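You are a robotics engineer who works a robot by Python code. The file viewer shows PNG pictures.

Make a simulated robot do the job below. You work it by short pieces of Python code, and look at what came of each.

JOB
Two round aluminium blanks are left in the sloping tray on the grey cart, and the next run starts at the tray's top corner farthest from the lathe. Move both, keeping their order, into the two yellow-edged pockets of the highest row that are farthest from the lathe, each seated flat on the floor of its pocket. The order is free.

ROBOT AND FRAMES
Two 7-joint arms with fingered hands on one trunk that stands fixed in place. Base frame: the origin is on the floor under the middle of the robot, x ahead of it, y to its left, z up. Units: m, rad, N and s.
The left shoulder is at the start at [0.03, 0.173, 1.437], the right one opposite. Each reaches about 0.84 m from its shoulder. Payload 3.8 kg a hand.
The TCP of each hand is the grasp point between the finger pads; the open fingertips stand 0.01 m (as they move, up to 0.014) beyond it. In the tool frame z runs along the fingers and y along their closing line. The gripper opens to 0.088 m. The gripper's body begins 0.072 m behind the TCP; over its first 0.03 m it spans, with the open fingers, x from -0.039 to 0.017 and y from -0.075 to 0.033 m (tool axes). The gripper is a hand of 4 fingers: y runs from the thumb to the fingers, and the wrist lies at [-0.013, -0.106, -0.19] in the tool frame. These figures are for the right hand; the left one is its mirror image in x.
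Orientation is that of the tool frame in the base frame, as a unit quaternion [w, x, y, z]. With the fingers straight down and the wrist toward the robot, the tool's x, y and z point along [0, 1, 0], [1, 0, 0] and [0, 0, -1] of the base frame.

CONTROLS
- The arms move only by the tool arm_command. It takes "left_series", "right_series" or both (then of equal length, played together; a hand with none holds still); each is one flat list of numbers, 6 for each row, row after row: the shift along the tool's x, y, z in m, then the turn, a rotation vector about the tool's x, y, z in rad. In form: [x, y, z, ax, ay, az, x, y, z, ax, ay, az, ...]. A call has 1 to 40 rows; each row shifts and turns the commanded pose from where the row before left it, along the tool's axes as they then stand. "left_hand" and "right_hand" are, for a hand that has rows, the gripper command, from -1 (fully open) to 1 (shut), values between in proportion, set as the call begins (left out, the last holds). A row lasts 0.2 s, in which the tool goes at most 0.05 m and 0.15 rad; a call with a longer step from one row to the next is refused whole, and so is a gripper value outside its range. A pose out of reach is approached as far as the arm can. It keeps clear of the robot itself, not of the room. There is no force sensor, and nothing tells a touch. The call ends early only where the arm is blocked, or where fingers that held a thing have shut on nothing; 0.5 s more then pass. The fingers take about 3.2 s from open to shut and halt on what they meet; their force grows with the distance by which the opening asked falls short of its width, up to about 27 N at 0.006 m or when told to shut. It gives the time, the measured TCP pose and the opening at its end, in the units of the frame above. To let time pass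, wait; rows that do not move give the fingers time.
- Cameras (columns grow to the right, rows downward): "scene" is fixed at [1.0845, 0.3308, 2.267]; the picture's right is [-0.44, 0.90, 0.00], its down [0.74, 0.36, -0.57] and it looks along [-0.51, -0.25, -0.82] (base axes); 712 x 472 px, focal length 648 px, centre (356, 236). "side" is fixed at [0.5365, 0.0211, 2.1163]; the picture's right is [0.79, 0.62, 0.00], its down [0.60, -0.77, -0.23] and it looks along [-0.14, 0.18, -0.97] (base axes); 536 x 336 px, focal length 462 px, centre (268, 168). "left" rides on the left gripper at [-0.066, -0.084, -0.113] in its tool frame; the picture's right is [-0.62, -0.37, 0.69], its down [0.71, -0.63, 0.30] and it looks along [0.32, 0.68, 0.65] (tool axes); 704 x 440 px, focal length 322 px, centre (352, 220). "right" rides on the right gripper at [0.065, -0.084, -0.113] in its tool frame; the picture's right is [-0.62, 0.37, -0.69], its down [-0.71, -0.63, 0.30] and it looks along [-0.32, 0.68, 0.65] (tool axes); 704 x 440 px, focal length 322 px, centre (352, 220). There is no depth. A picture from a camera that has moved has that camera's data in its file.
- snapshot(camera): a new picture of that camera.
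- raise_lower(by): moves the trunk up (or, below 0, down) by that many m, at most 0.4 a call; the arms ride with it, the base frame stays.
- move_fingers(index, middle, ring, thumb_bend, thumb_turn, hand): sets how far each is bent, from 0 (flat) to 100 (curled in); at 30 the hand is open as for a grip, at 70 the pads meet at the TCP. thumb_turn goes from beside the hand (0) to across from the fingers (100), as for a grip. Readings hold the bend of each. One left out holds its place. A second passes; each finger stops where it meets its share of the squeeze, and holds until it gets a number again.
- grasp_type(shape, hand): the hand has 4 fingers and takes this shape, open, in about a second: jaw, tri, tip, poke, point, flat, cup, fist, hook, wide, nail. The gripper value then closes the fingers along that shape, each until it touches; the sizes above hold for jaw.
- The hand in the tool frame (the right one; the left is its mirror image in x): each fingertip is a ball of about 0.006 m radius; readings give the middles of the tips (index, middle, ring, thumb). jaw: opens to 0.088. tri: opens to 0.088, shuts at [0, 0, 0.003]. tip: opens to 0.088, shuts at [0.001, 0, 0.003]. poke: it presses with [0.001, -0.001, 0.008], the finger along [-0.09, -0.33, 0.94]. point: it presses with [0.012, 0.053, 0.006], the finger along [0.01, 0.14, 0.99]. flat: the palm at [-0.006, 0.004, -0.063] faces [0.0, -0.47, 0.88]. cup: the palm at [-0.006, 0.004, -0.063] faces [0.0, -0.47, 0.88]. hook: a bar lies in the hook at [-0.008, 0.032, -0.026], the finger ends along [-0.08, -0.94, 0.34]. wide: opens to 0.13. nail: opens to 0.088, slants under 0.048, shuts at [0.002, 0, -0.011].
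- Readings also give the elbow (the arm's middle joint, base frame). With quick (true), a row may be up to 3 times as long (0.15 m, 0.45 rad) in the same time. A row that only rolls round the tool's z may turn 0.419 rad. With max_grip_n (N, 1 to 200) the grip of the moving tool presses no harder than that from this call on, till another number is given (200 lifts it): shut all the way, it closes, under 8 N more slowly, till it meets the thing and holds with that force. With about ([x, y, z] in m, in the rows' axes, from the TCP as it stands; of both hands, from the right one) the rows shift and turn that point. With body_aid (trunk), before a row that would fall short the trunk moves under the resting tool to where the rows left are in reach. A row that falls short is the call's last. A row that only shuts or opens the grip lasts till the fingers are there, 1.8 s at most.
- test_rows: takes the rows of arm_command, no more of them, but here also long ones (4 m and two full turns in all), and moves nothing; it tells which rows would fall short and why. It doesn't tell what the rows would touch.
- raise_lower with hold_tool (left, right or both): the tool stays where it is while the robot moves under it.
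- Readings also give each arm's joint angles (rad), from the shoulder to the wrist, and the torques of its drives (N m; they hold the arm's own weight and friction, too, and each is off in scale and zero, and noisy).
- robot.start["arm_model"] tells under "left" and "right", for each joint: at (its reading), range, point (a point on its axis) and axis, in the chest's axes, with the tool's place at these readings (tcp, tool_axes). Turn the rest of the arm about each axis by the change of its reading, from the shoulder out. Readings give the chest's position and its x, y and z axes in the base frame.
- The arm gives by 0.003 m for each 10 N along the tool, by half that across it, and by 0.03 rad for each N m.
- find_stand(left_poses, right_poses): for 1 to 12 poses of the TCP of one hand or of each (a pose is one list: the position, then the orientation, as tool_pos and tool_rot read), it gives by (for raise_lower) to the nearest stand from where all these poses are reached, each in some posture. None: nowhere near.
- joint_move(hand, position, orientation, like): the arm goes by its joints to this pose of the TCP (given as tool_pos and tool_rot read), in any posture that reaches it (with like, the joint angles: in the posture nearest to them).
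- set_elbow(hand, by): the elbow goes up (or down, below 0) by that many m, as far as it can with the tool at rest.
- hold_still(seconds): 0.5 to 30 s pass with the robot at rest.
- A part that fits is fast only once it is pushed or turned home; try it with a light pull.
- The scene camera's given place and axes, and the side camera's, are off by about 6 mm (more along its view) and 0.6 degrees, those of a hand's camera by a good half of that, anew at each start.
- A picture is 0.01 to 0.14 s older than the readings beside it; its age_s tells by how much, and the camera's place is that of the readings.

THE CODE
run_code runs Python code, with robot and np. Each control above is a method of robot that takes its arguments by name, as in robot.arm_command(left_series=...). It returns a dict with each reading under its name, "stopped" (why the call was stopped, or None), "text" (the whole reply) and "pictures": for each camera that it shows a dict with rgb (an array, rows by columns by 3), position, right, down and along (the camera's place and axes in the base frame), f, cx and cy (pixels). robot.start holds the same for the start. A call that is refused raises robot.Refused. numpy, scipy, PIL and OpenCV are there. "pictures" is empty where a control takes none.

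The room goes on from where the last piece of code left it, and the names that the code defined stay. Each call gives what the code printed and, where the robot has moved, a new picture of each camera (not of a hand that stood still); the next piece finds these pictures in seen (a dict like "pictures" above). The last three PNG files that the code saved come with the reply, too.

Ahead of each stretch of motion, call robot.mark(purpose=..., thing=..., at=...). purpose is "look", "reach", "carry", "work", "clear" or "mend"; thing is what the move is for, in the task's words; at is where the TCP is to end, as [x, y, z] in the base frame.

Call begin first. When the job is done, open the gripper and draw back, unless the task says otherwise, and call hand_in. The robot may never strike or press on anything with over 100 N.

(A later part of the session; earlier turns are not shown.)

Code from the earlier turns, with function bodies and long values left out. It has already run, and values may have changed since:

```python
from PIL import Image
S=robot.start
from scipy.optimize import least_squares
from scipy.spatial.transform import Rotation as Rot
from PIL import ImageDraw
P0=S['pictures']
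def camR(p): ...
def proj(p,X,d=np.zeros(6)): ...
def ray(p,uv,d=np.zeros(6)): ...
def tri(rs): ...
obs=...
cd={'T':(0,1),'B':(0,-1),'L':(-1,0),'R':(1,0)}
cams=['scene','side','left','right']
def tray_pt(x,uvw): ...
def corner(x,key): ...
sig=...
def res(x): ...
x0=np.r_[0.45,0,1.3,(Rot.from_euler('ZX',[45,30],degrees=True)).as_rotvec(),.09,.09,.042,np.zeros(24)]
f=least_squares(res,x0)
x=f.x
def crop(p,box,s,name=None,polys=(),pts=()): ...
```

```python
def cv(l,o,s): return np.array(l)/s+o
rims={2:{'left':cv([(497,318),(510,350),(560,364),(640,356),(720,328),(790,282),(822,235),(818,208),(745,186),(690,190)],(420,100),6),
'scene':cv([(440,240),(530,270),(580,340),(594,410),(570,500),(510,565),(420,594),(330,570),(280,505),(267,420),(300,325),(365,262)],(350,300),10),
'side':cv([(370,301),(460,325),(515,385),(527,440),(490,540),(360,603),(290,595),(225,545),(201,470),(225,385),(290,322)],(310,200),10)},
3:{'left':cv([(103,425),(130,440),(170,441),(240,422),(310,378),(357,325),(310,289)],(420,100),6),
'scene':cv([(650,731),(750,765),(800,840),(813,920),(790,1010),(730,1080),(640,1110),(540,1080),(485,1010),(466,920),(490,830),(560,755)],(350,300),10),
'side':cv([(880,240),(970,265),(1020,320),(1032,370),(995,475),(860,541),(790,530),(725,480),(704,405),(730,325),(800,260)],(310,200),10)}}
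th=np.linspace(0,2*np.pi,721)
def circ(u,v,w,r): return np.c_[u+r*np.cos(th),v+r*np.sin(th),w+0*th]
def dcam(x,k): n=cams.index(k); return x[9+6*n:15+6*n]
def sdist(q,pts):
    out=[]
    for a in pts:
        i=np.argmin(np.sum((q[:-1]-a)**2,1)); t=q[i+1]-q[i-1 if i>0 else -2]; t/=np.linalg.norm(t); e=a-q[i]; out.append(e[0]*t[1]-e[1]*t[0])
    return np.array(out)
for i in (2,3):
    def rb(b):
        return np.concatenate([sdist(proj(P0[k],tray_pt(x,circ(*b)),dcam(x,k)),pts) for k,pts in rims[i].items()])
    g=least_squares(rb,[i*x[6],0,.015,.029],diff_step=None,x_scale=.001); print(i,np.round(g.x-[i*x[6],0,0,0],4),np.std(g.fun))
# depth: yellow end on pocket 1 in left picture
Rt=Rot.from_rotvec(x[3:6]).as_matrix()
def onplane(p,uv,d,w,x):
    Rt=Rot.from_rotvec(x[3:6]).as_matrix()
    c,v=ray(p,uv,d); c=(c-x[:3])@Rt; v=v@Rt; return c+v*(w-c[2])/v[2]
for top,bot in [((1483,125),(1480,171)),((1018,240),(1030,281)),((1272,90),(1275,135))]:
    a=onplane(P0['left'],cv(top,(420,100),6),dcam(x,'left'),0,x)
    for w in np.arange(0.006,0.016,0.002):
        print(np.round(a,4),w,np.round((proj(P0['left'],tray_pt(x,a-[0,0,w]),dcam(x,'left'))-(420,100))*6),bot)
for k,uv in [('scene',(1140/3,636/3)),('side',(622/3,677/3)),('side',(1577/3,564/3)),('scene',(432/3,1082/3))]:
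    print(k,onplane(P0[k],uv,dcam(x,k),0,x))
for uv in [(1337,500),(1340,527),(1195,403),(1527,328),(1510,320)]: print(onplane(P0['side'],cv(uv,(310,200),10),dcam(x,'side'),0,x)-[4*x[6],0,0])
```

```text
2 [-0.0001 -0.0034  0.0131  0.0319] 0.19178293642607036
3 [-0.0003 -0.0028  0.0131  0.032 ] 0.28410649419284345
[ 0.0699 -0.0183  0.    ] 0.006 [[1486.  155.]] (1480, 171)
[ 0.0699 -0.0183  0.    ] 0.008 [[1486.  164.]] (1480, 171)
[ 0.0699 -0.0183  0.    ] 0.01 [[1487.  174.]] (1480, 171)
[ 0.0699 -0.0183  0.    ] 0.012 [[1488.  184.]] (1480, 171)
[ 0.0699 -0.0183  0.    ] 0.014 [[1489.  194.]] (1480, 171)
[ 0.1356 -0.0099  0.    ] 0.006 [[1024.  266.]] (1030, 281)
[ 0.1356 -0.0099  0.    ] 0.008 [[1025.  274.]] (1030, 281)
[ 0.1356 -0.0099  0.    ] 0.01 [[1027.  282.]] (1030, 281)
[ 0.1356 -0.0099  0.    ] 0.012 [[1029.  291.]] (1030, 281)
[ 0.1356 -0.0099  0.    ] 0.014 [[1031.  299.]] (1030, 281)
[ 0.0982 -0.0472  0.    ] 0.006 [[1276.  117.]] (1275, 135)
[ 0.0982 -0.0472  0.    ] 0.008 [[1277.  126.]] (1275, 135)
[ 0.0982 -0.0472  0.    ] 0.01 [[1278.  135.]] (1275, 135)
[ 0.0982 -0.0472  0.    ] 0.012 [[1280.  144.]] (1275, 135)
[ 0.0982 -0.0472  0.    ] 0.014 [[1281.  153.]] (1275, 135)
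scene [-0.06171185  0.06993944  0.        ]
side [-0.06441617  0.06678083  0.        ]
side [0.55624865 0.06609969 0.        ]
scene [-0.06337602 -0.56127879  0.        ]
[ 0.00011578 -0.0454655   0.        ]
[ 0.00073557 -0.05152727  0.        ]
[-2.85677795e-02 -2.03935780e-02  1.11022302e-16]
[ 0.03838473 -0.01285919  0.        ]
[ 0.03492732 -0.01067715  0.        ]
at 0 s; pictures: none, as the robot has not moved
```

```python
AM=S['arm_model']
def fk(hand,q,full=False):
    m=AM[hand]; R=np.eye(3); t=np.zeros(3); pts=[]
    for a,p,ax,qi in zip(m['at'],m['point'],m['axis'],q):
        p=np.array(p); ax=np.array(ax)/np.linalg.norm(ax); pts.append(R@p+t)
        Ri=Rot.from_rotvec(ax*(qi-a)).as_matrix(); t=t+R@(p-Ri@p); R=R@Ri
    out=(R@np.array(m['tcp'])+t,R@np.array(m['tool_axes']).T)
    return out+(np.array(pts),) if full else out
for e in [0.035,0.1,0.2,0.3,0.4,0.5,0.6,0.8]:
    q=list(AM['left']['at']); q[3]=e; _,_,pts=fk('left',q,True); print(e,np.linalg.norm(pts[5]-pts[1]))
U,V,N=Rt.T
def toolR(a):  # closing line turned a deg from u toward -v
    a=np.radians(a); y=np.cos(a)*U-np.sin(a)*V; z=-N; return np.c_[np.cross(y,z),y,z]
def quat(R): q=Rot.from_matrix(R).as_quat(); return [q[3],*q[:3]]
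def qR(q): return Rot.from_quat([*q[1:],q[0]]).as_matrix()
for hand,sh,wx in [('left',[.03,.173],.013),('right',[.03,-.173],-.013)]:
  for a in [-15,0,15,30,45,60,75,90]:
    R=toolR(a); s=''
    for i in range(4):
        p=tray_pt(x,[i*x[6],-.003,.014])[0]; w=p+R@[wx,-.106,-.19]; s+=f' {np.linalg.norm(w[:2]-sh):.3f}'
    print(hand,a,s,round(w[2],3))
for a in [30,45,60]:
    R=toolR(a)
    r=robot.find_stand(left_poses=[[*tray_pt(x,[i*x[6],-.003,w])[0],*quat(R)] for i in range(4) for w in (.014,.04)])
    print(a,r['text'])
```

```text
0.035 0.6211338836323752
0.1 0.6227611578575316
0.2 0.623981961875353
0.3 0.6236455781750114
0.4 0.6217528515011793
0.5 0.6183085351304164
0.6 0.6133212796155405
0.8 0.5987719079955567
left -15  0.541 0.568 0.609 0.664 1.376
left 0  0.517 0.545 0.588 0.644 1.389
left 15  0.495 0.526 0.572 0.630 1.402
left 30  0.478 0.512 0.562 0.623 1.414
left 45  0.467 0.506 0.559 0.624 1.424
left 60  0.463 0.507 0.565 0.633 1.431
left 75  0.467 0.516 0.578 0.648 1.435
left 90  0.479 0.532 0.597 0.669 1.435
right -15  0.470 0.548 0.632 0.719 1.363
right 0  0.449 0.529 0.614 0.703 1.376
right 15  0.434 0.516 0.604 0.694 1.39
right 30  0.427 0.512 0.601 0.692 1.403
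right 45  0.428 0.515 0.606 0.699 1.415
right 60  0.437 0.526 0.619 0.713 1.425
right 75  0.453 0.545 0.638 0.733 1.431
right 90  0.476 0.568 0.662 0.758 1.435
30 by: None
45 by: None
60 by: None
at 0 s; pictures: scene, side
```

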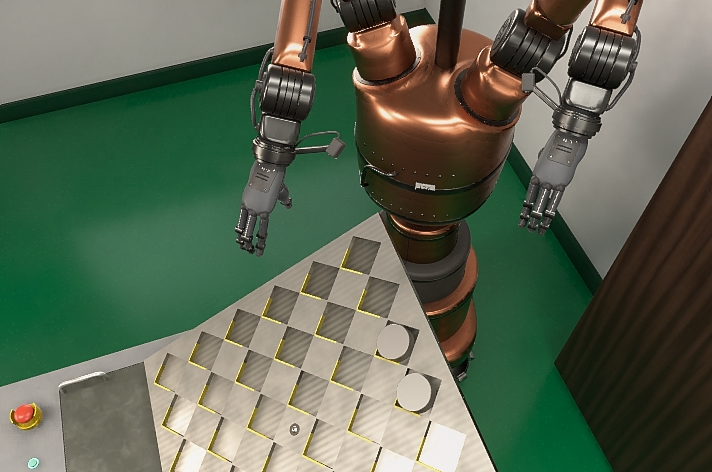

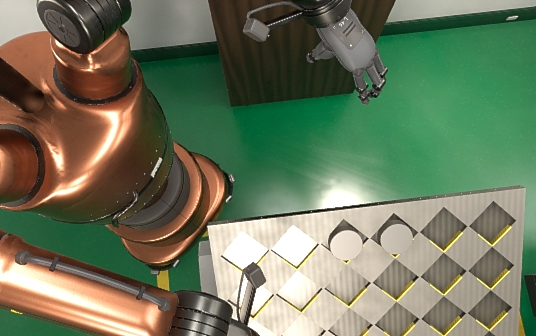

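```python
def toolR2(a,pitch=0,roll=0):
    # pitch>0: wrist leans toward thumb side (thumb lower); roll>0: wrist leans toward tool +x (ring side, left hand)
    return toolR(a)@Rot.from_rotvec([-np.radians(pitch),0,0]).as_matrix()@Rot.from_rotvec([0,-np.radians(roll),0]).as_matrix()
def rows_between(poses,p0,R0):
    out=[]
    for p,R in poses:
        out+=list(R0.T@(p-p0))+list(Rot.from_matrix(R0.T@R).as_rotvec()); p0,R0=p,R
    return [float(v) for v in out]
pL=np.array(S['left_tool_pos']); RL=qR(S['left_tool_rot'])
shL=np.array([.0307,.1731,1.4375])
for a,pi,ro in [(35,0,0),(35,1,0),(35,2,0),(35,3,0),(35,4,0),(35,6,0),(35,8,0),(20,3,8),(15,3,10),(10,4,15)]:
    R=toolR2(a,pi,ro); p=tray_pt(x,[3*x[6],-.003,.014])[0]; w=p+R@[.013,-.106,-.19]
    r=robot.test_rows(left_series=rows_between([(p,R)],pL,RL))
    r2=robot.find_stand(left_poses=[[*p,*quat(R)]])
    print(a,pi,ro,round(np.linalg.norm(w-shL),4),np.round(w,3),r['text'],r2['text'])
```

```text
35 0 0 0.6223 [0.652 0.152 1.418] every row is in reach
left fingertips at the last pose, as now bent (base frame): [[0.733, 0.237, 1.201], [0.732, 0.251, 1.205], [0.732, 0.262, 1.214], [0.64, 0.219, 1.232]] by: None
35 1 0 0.6186 [0.649 0.152 1.417] every row is in reach
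left fingertips at the last pose, as now bent (base frame): [[0.733, 0.237, 1.202], [0.732, 0.25, 1.206], [0.732, 0.262, 1.214], [0.64, 0.219, 1.231]] by: None
35 2 0 0.6149 [0.645 0.152 1.416] every row is in reach
left fingertips at the last pose, as now bent (base frame): [[0.733, 0.237, 1.203], [0.733, 0.25, 1.207], [0.732, 0.262, 1.215], [0.64, 0.22, 1.23]] by: None
35 3 0 0.6112 [0.641 0.152 1.415] every row is in reach
left fingertips at the last pose, as now bent (base frame): [[0.734, 0.236, 1.203], [0.733, 0.25, 1.208], [0.732, 0.261, 1.216], [0.64, 0.22, 1.229]] by: None
35 4 0 0.6075 [0.637 0.152 1.415] every row is in reach
left fingertips at the last pose, as now bent (base frame): [[0.734, 0.236, 1.204], [0.733, 0.249, 1.209], [0.733, 0.261, 1.217], [0.639, 0.22, 1.228]] by: None
35 6 0 0.6003 [0.63  0.152 1.413] every row is in reach
left fingertips at the last pose, as now bent (base frame): [[0.735, 0.235, 1.206], [0.734, 0.249, 1.21], [0.733, 0.26, 1.218], [0.639, 0.221, 1.227]] by: None
35 8 0 0.5931 [0.623 0.152 1.41 ] every row is in reach
left fingertips at the last pose, as now bent (base frame): [[0.735, 0.235, 1.207], [0.734, 0.248, 1.212], [0.734, 0.26, 1.22], [0.639, 0.222, 1.225]] by: None
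20 3 8 0.6051 [0.635 0.147 1.412] every row is in reach
left fingertips at the last pose, as now bent (base frame): [[0.732, 0.248, 1.209], [0.728, 0.26, 1.213], [0.723, 0.272, 1.22], [0.642, 0.208, 1.224]] by: None
15 3 10 0.6032 [0.632 0.143 1.41 ] every row is in reach
left fingertips at the last pose, as now bent (base frame): [[0.731, 0.251, 1.211], [0.725, 0.263, 1.214], [0.72, 0.274, 1.222], [0.644, 0.205, 1.222]] by: None
10 4 15 0.5921 [0.621 0.145 1.407] every row is in reach
left fingertips at the last pose, as now bent (base frame): [[0.73, 0.254, 1.214], [0.723, 0.266, 1.217], [0.716, 0.277, 1.223], [0.646, 0.202, 1.219]] by: None
at 0 s; pictures: scene, side
```

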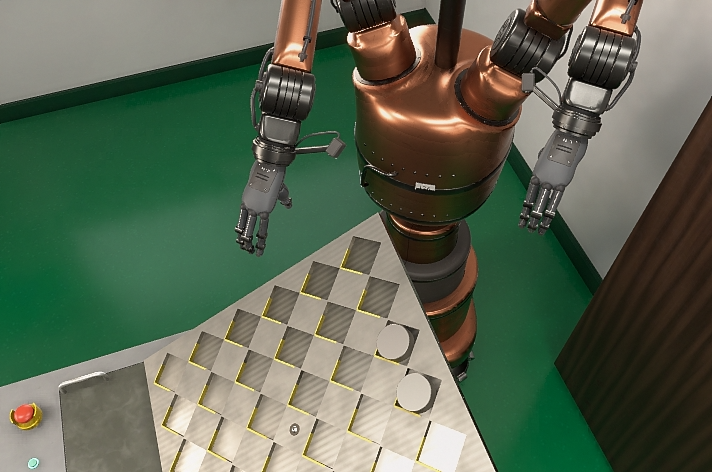

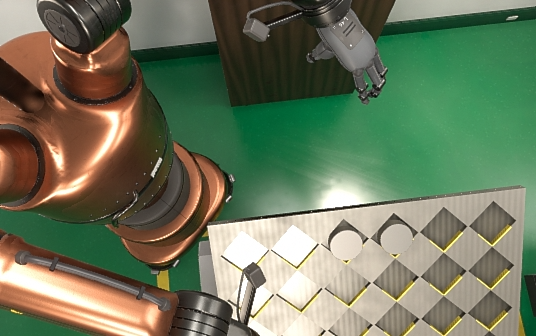

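```python
R=toolR2(35,0,0)
for du in [0.005,0.01,0.02,0.04]:
    p=tray_pt(x,[3*x[6]+du,-.003,.014])[0]; w=p+R@[.013,-.106,-.19]
    print(du,round(np.linalg.norm(w-shL),4),robot.test_rows(left_series=rows_between([(p,R)],pL,RL))['text'])
for a,pi,ro in [(25,2.5,5),(45,1,3),(60,1,3),(75,1,3),(90,1,3)]:
    R=toolR2(a,pi,ro)
    T=lambda i,w:(tray_pt(x,[i*x[6],-.003,w])[0],R)
    print(a,robot.test_rows(left_series=rows_between([T(2,.06),T(2,.014),T(2,.04),T(1,.04),T(0,.04),T(0,.014),T(0,.06),T(1,.06),T(1,.014)],pL,RL))['text'])
    for i in range(3):
        p=T(i,.045)[0]; print('  wrist',np.round(p+R@[.013,-.106,-.19],3),'cam',np.round(p+R@[-.066,-.084,-.113],3))
```

```text
0.005 0.6257 every row is in reach
left fingertips at the last pose, as now bent (base frame): [[0.736, 0.241, 1.201], [0.736, 0.254, 1.205], [0.735, 0.266, 1.214], [0.644, 0.222, 1.232]]
0.01 0.6291 left hand would fall short: row 1 (row 1: the arm is stretched; short by 0.007 m and 0.017 rad; no clear posture reaches the last pose from here; it does with the tool turned by [0.035, -0.244, -0.105] rad about the base axes; with body_aid the robot looks for a place from which the rows are in reach)
left fingertips at the last pose, as now bent (base frame): [[0.74, 0.244, 1.201], [0.739, 0.258, 1.205], [0.739, 0.269, 1.214], [0.647, 0.226, 1.232]]
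0.02 0.636 left hand would fall short: row 1 (row 1: the arm is stretched; short by 0.014 m and 0.017 rad; no clear posture reaches the last pose from here; it does with the tool turned by [0.384, -0.244, -0.244] rad about the base axes; with body_aid the robot looks for a place from which the rows are in reach)
left fingertips at the last pose, as now bent (base frame): [[0.747, 0.251, 1.201], [0.746, 0.265, 1.205], [0.746, 0.276, 1.214], [0.654, 0.233, 1.232]]
0.04 0.6502 left hand would fall short: row 1 (row 1: the arm is stretched; short by 0.03 m and 0.035 rad; no clear posture reaches the last pose from here; it does with the tool turned by [0.052, -0.471, -0.209] rad about the base axes; with body_aid the robot looks for a place from which the rows are in reach)
left fingertips at the last pose, as now bent (base frame): [[0.761, 0.266, 1.201], [0.76, 0.279, 1.205], [0.76, 0.291, 1.214], [0.669, 0.247, 1.232]]
25 every row is in reach
left fingertips at the last pose, as now bent (base frame): [[0.594, 0.104, 1.207], [0.591, 0.117, 1.211], [0.587, 0.129, 1.218], [0.502, 0.072, 1.226]]
  wrist [ 0.442 -0.072  1.441] cam [ 0.463 -0.112  1.337]
  wrist [ 0.511 -0.002  1.441] cam [ 0.532 -0.042  1.338]
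  wrist [0.581 0.068 1.441] cam [0.602 0.028 1.338]
45 every row is in reach
left fingertips at the last pose, as now bent (base frame): [[0.593, 0.089, 1.199], [0.595, 0.103, 1.202], [0.596, 0.115, 1.209], [0.501, 0.087, 1.234]]
  wrist [ 0.452 -0.041  1.453] cam [ 0.444 -0.092  1.353]
  wrist [0.522 0.029 1.453] cam [ 0.514 -0.022  1.353]
  wrist [0.592 0.099 1.453] cam [0.583 0.048 1.353]
60 every row is in reach
left fingertips at the last pose, as now bent (base frame): [[0.59, 0.077, 1.196], [0.594, 0.09, 1.197], [0.599, 0.102, 1.203], [0.503, 0.1, 1.238]]
  wrist [ 0.463 -0.015  1.459] cam [ 0.434 -0.07   1.366]
  wrist [0.533 0.055 1.459] cam [ 0.503 -0.     1.366]
  wrist [0.602 0.125 1.459] cam [0.573 0.07  1.366]
75 every row is in reach
left fingertips at the last pose, as now bent (base frame): [[0.584, 0.066, 1.194], [0.591, 0.078, 1.194], [0.599, 0.089, 1.197], [0.509, 0.111, 1.24]]
  wrist [0.48  0.009 1.462] cam [ 0.43  -0.045  1.377]
  wrist [0.55  0.079 1.462] cam [0.5   0.024 1.377]
  wrist [0.619 0.149 1.462] cam [0.569 0.094 1.377]
90 every row is in reach
left fingertips at the last pose, as now bent (base frame): [[0.575, 0.057, 1.194], [0.584, 0.066, 1.192], [0.595, 0.076, 1.194], [0.517, 0.122, 1.241]]
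  wrist [0.502 0.028 1.461] cam [ 0.433 -0.02   1.386]
  wrist [0.572 0.098 1.461] cam [0.502 0.05  1.386]
  wrist [0.641 0.168 1.461] cam [0.572 0.12  1.386]
at 0 s; pictures: scene, side
```

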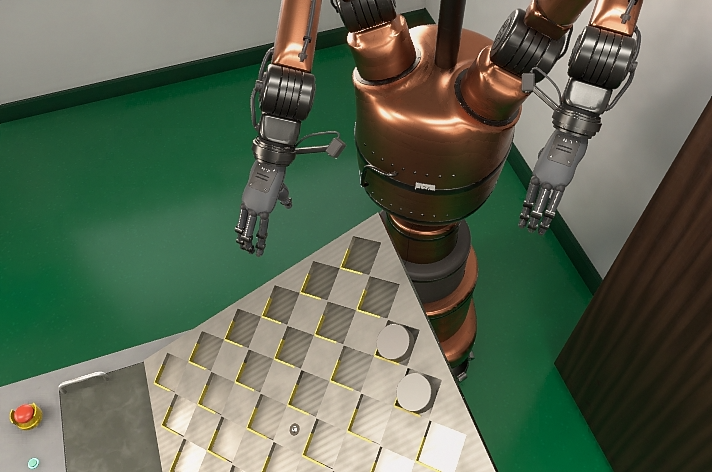

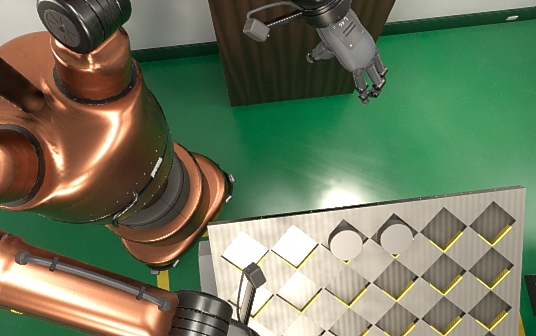

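```python
def tipsW(r,hand):
    return np.array(r[hand+'_tool_pos'])+np.array(r[hand+'_fingertips'])@qR(r[hand+'_tool_rot']).T
def ballpoly(p,X,d,rad=.006):
    c=np.array(p['position']); v=X-c; v/=np.linalg.norm(v); a=np.cross(v,[0,0,1]); a/=np.linalg.norm(a); b=np.cross(v,a)
    return proj(p,X+rad*(np.outer(np.cos(th[::10]),a)+np.outer(np.sin(th[::10]),b)),d)
tw=tipsW(S,'left')
pol=[(ballpoly(P0['left'],X,np.zeros(6)),'red') for X in tw]+[(ballpoly(P0['left'],X,dcam(x,'left')),'cyan') for X in tw]
def bright(p,g=0.6):
    q=dict(p); q['rgb']=(255*(p['rgb']/255.)**g).astype(np.uint8); return q
crop(bright(P0['left']),(250,170,370,270),10,'c1.png',pol)
crop(bright(P0['left']),(340,320,460,420),10,'c2.png',pol)
ims=[]
for k,h,box in [('side','left',(300,35,400,115)),('scene','left',(490,170,590,250)),('scene','right',(215,185,315,265))]:
    pol=[(ballpoly(P0[k],X,dcam(x,k)),'cyan') for X in tipsW(S,h)]
    ims.append(np.array(crop(bright(P0[k]),box,7,None,pol)))
Image.fromarray(np.hstack(ims)).save('c3.png')
print(RL.T@(np.array(P0['left']['position'])-pL),RL.T@camR(P0['left']))
```

```text
[-0.06543764 -0.08466236 -0.11477304] [[-0.62124792  0.71395427  0.32298656]
 [-0.3670424  -0.62928741  0.68503812]
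 [ 0.69233727  0.30702875  0.65299499]]
at 0 s; pictures: c1.png, c2.png
```

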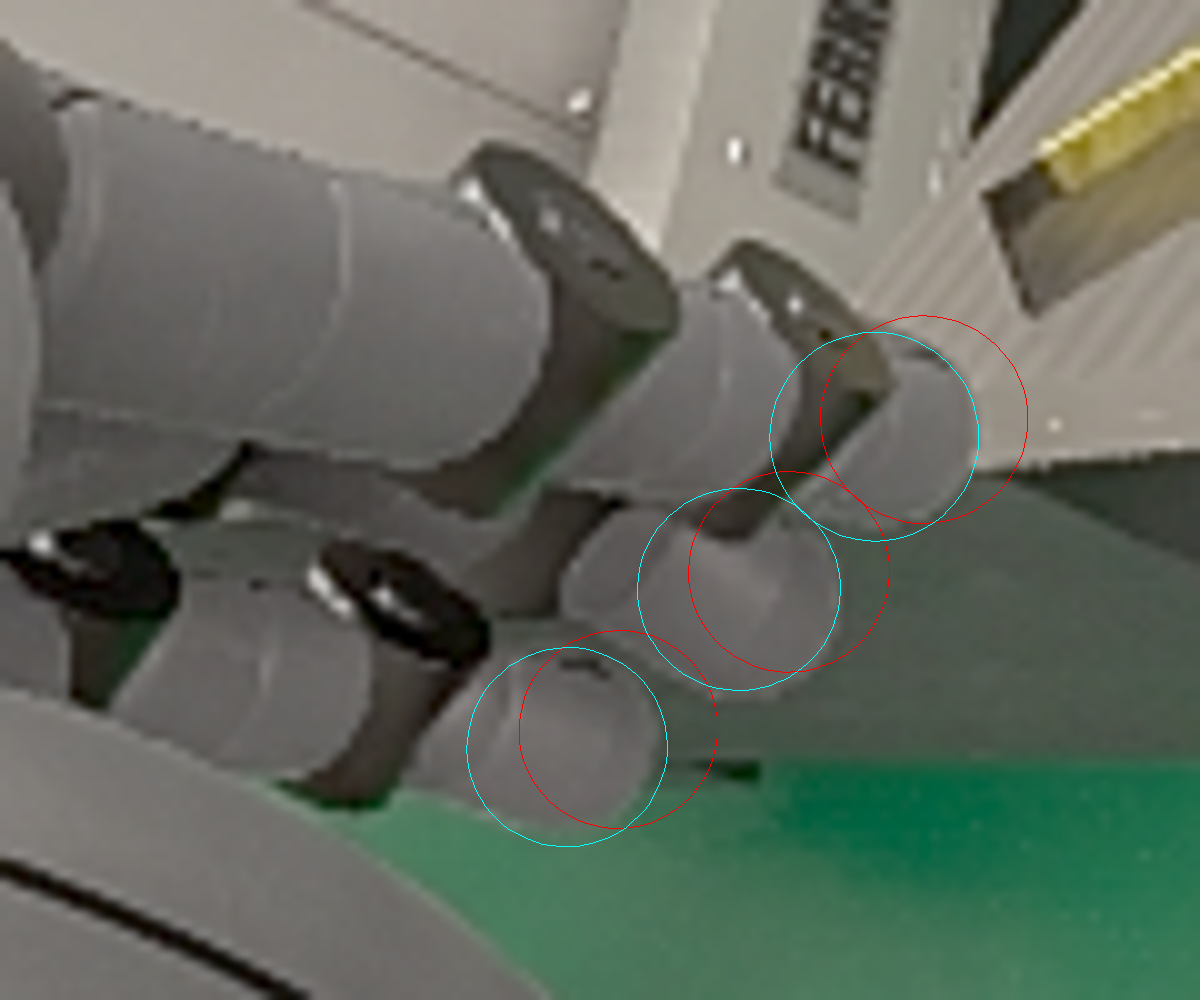

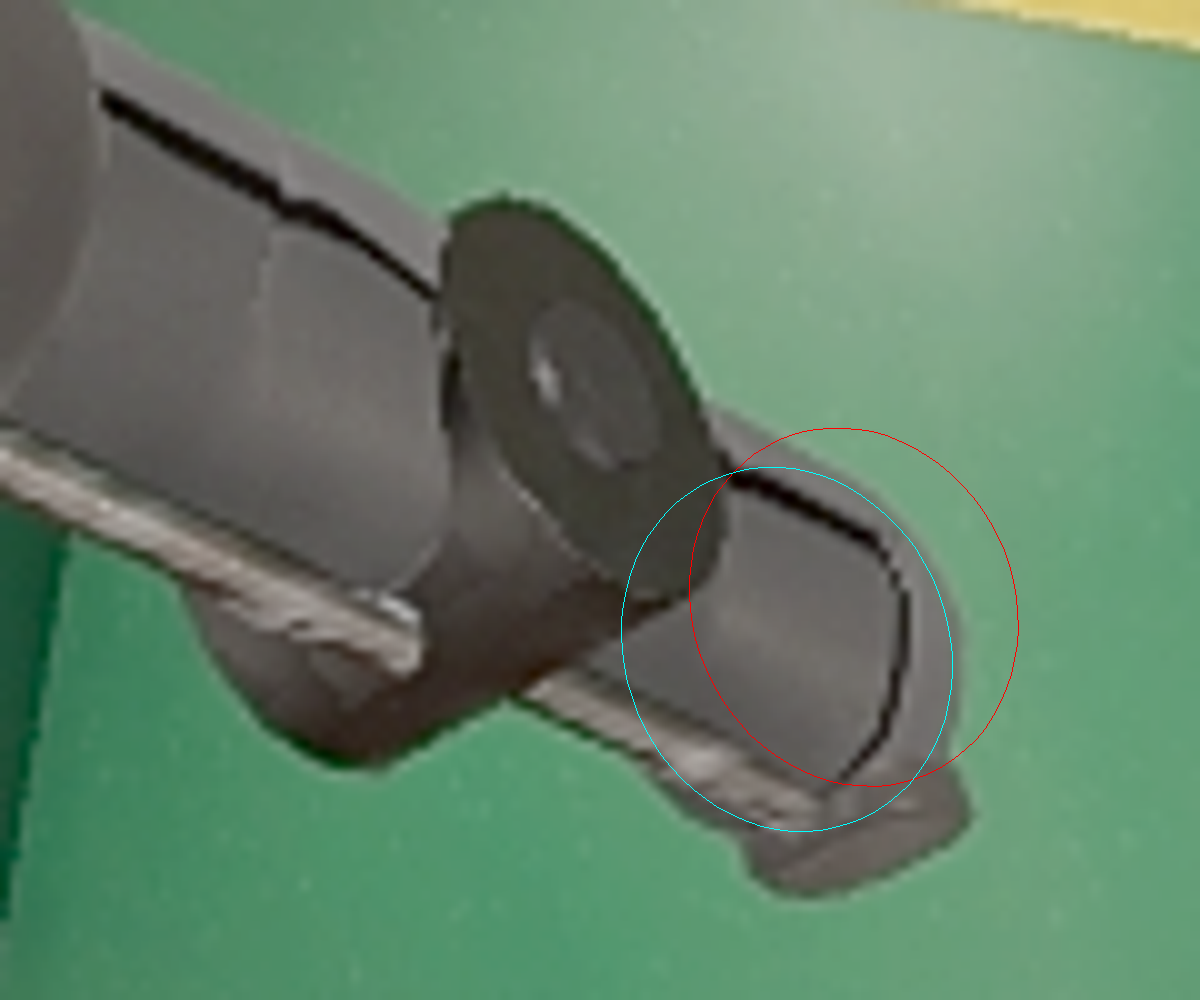

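```python
from scipy.spatial.transform import Slerp
from math import comb
RD=np.array([[0,1,0],[1,0,0],[0,0,-1.]]).T
cmd={'left':(np.array([.4408,.305,1.5036]),RD.copy()),'right':(np.array([.614,-.057,1.4315]),RD.copy())}
def bez(cp,R0,R1,n,rot_end=1.0,prof=None):
    cp=np.array(cp); m=len(cp)-1; t=np.linspace(0,1,600)
    C=sum(comb(m,k)*np.outer(t**k*(1-t)**(m-k),cp[k]) for k in range(m+1))
    L=np.r_[0,np.cumsum(np.linalg.norm(np.diff(C,axis=0),axis=1))]; L/=max(L[-1],1e-9)
    tau=np.arange(1,n+1)/n; s=(1-np.cos(np.pi*tau))/2 if prof is None else prof(tau)
    sl=Slerp([0,1],Rot.from_matrix([R0,R1]))
    return [(np.array([np.interp(a,L,C[:,k]) for k in range(3)]),sl(min(1,a/rot_end)).as_matrix()) for a in s]
log=[]
def go(left=None,right=None,test=False,**kw):
    a={}
    if left: a['left_series']=rows_between(left,*cmd['left'])
    if right: a['right_series']=rows_between(right,*cmd['right'])
    if test:
        for k,v in a.items():
            v=np.reshape(v,(-1,6)); print(k,len(v),np.linalg.norm(v[:,:3],axis=1).max(),np.linalg.norm(v[:,3:],axis=1).max())
        print(robot.test_rows(**a)['text']); return
    r=robot.arm_command(**a,**kw)
    if left: cmd['left']=left[-1]
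    if right: cmd['right']=right[-1]
    log.append((r,dict(cmd))); print(r['text']); print('stopped',r['stopped'],'cmd',np.round(cmd['left'][0],4),np.round(quat(cmd['left'][1]),3))
    return r
RG=toolR2(30,1,5)
hovA=tray_pt(x,[2*x[6],-.003,.045])[0]-.0045*RG[:,0]
pl,Rl=cmd['left']; pr,Rr=cmd['right']
pathL=bez([pl,hovA+.10*N+[-.04,.04,0],hovA],Rl,RG,16,0.95)
parkR=np.array([.50,-.28,1.38]); RparkR=Rot.from_euler('z',62,degrees=True).as_matrix()@RD
pathR=bez([pr,parkR],Rr,RparkR,13); pathR+= [pathR[-1]]*3
go(pathL,pathR,test=True); print(hovA)
def body(p,R,s): return np.array([p+R@(np.array(v)*[s,1,1]) for v in [(0,.05,0),(0,-.05,0),(0,0,-.06),(-.013,-.06,-.13),(-.013,-.106,-.19),(.065,-.084,-.113)]])
print([round(np.linalg.norm(body(*a,-1)[:,None]-body(*b,1)[None],axis=2).min(),3) for a,b in zip(pathL,pathR)])
print(np.linalg.norm(body(tray_pt(x,[0,0,.05])[0],RG,-1)[:,None]-body(parkR,RparkR,1)[None],axis=2).min())
print(np.round((body(parkR,RparkR,1)-x[:3])@Rt,3))
```

```text
left_series 16 0.03570059716547974 0.05189810610892225
right_series 16 0.03081999405161072 0.13043324027249983
every row is in reach
left fingertips at the last pose, as now bent (base frame): [[0.675, 0.156, 1.227], [0.673, 0.169, 1.23], [0.671, 0.181, 1.238], [0.583, 0.131, 1.252]]
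right fingertips at the last pose, as now bent (base frame): [[0.519, -0.234, 1.378], [0.532, -0.24, 1.377], [0.544, -0.246, 1.38], [0.477, -0.324, 1.379]]
[0.62867795 0.14517415 1.24262441]
[np.float64(0.297), np.float64(0.292), np.float64(0.288), np.float64(0.286), np.float64(0.29), np.float64(0.301), np.float64(0.319), np.float64(0.321), np.float64(0.305), np.float64(0.295), np.float64(0.288), np.float64(0.285), np.float64(0.281), np.float64(0.279), np.float64(0.279), np.float64(0.279)]
0.1481859948776017
[[-0.149 -0.109  0.261]
 [-0.245 -0.134  0.275]
 [-0.197 -0.092  0.32 ]
 [-0.25  -0.084  0.396]
 [-0.294 -0.066  0.455]
 [-0.296 -0.033  0.348]]
at 0 s; pictures: scene, side
```

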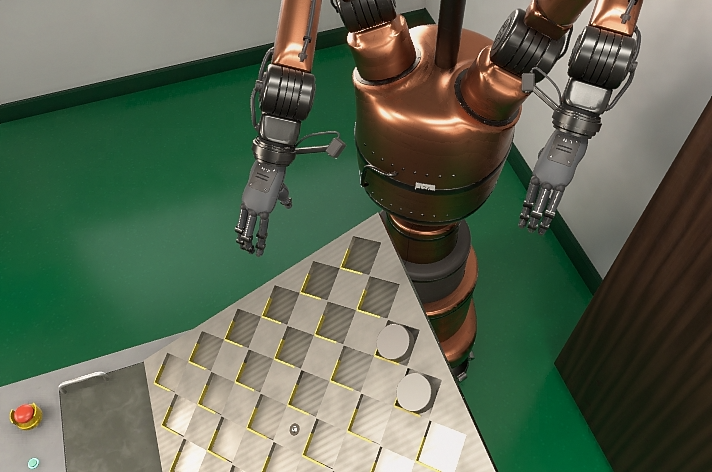

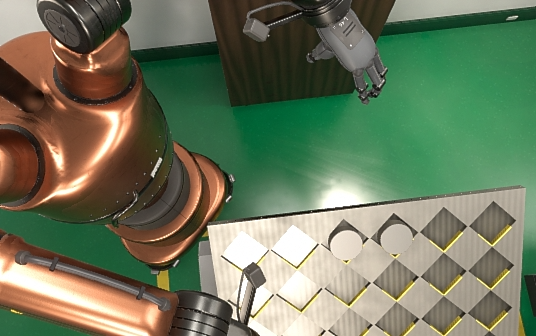

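```python
robot.mark(purpose="reach",thing="the aluminium blank farther from the lathe",at=[float(v) for v in hovA])
r1=go(pathL,pathR,left_hand=-0.78)
P1=r1['pictures']; print(P1.keys())
```

```text
t: 3.8
left_tool_pos: [0.6305, 0.1467, 1.2417]
left_tool_rot: [-0.213, 0.591, 0.778, 0.014]
left_opening: 0.0801
left_shape: jaw
left_bend: [35.0, 34.0, 35.0, 33.0, 98.0]
left_fingertips: [[-0.0047, 0.0419, 0.0042], [0.0088, 0.0448, 0.0038], [0.0228, 0.0448, -0.0005], [-0.0008, -0.0451, 0.0033]]
left_joint angles: [-0.211, 1.101, -0.082, 1.087, -0.939, 0.963, 0.843]
left_joint torques: [-7.52, -14.66, 0.57, -2.88, -0.26, -0.14, 0.09]
left_elbow: [0.3268, 0.1547, 1.564]
right_tool_pos: [0.5001, -0.2801, 1.3797]
right_tool_rot: [0.002, 0.244, 0.97, 0.0]
right_opening: 0.0875
right_shape: jaw
right_bend: [30.0, 30.0, 30.0, 30.0, 97.0]
right_fingertips: [[0.0052, 0.0484, 0.0018], [-0.0082, 0.0501, 0.0024], [-0.0228, 0.0497, -0.0002], [-0.0005, -0.0501, 0.0011]]
right_joint angles: [0.707, 0.475, 0.532, 1.538, 0.072, 0.958, -1.421]
right_joint torques: [-4.23, -12.88, 4.45, -3.38, 0.61, -0.06, 0.06]
right_elbow: [0.1762, -0.3613, 1.6611]
left joints allow a turn about the tool's z of: [1.222, -0.698]
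right joints allow a turn about the tool's z of: [0.873, -1.396]
trunk travel left (down, up): [-0.443, 0.147]
chest position: [0.0012, -0.0005, 1.4372]
chest axes: [[1.0, 0.0, -0.0003], [0.0, 1.0, 0.0001], [0.0003, -0.0001, 1.0]]
stopped None cmd [0.6287 0.1452 1.2426] [-0.212  0.592  0.778  0.014]
dict_keys([])
at 4 s; pictures: scene, right, left, side
```

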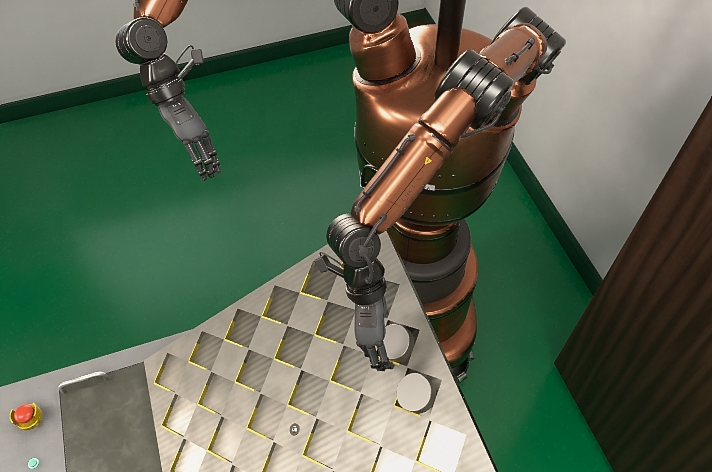

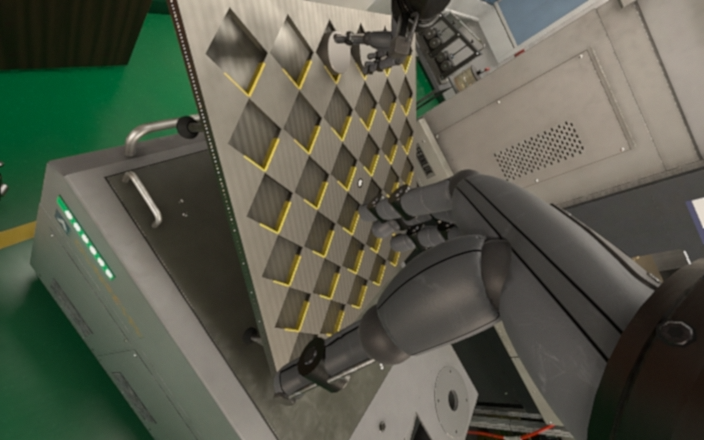

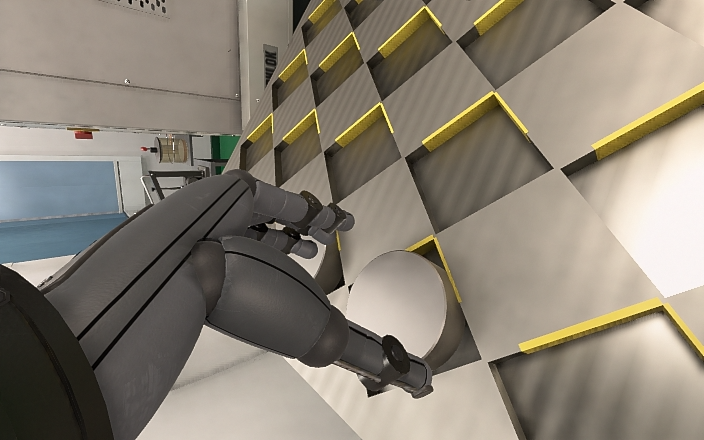

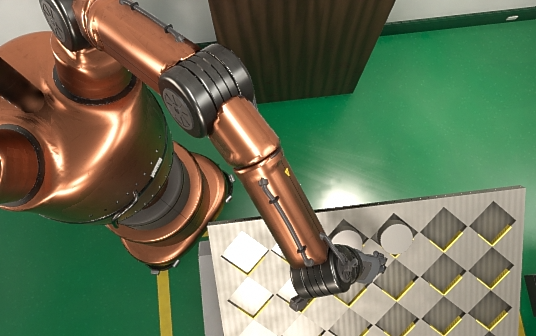

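```python
P1=dict(seen)
CR=RD.T@camR(P0['left']); CP=np.array([-.066,-.084,-.113])
def tool_from_cam(p):
    R=camR(p)@CR.T; return np.array(p['position'])-R@CP,R
def tool_fk(r,hand='left'):
    p,R=fk(hand,r[hand+'_joint angles']); return p+np.array(r['chest position']),R
def report(r,P):
    pc,Rc=cmd['left']
    for nm,(p,R) in [('read',(np.array(r['left_tool_pos']),qR(r['left_tool_rot']))),('cam',tool_from_cam(P['left'])),('fk',tool_fk(r))]:
        print(nm,np.round((p-pc)*1000,1),np.round(np.degrees(Rot.from_matrix(Rc.T@R).as_rotvec()),2))
report(r1,P1)
def pocketpolys(p,x,d,col='red',js=range(6)):
    out=[]
    for i in range(6):
        for j in js:
            X=tray_pt(x,[corner(x,(i,j,c)) for c in 'TLBRT'])
            if (((X-p['position'])@np.array(p['along']))>.03).all(): out.append((proj(p,X,d),col))
    return out
for k,box,s in [('left',(230,0,704,440),4),('right',(170,0,440,230),6)]:
    d=dcam(x,k)
    pol=pocketpolys(P1[k],x,d)+[(proj(P1[k],tray_pt(x,circ(i*x[6],-.003,.0131,.032)),d),'cyan') for i in (2,3)]+[(ballpoly(P1[k],X,d),'lime') for X in tipsW(r1,'left')]
    crop(bright(P1[k],.8),box,s,f'o_{k}.png',pol)
```

```text
read [ 1.8  1.5 -0.9] [ 0.08  0.06 -0.07]
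cam [ 0.9  1.1 -0.6] [ 0.11  0.12 -0.08]
fk [ 2.  -0.2  0.2] [ 0.01 -0.03 -0.05]
at 4 s; pictures: o_left.png, o_right.png
```

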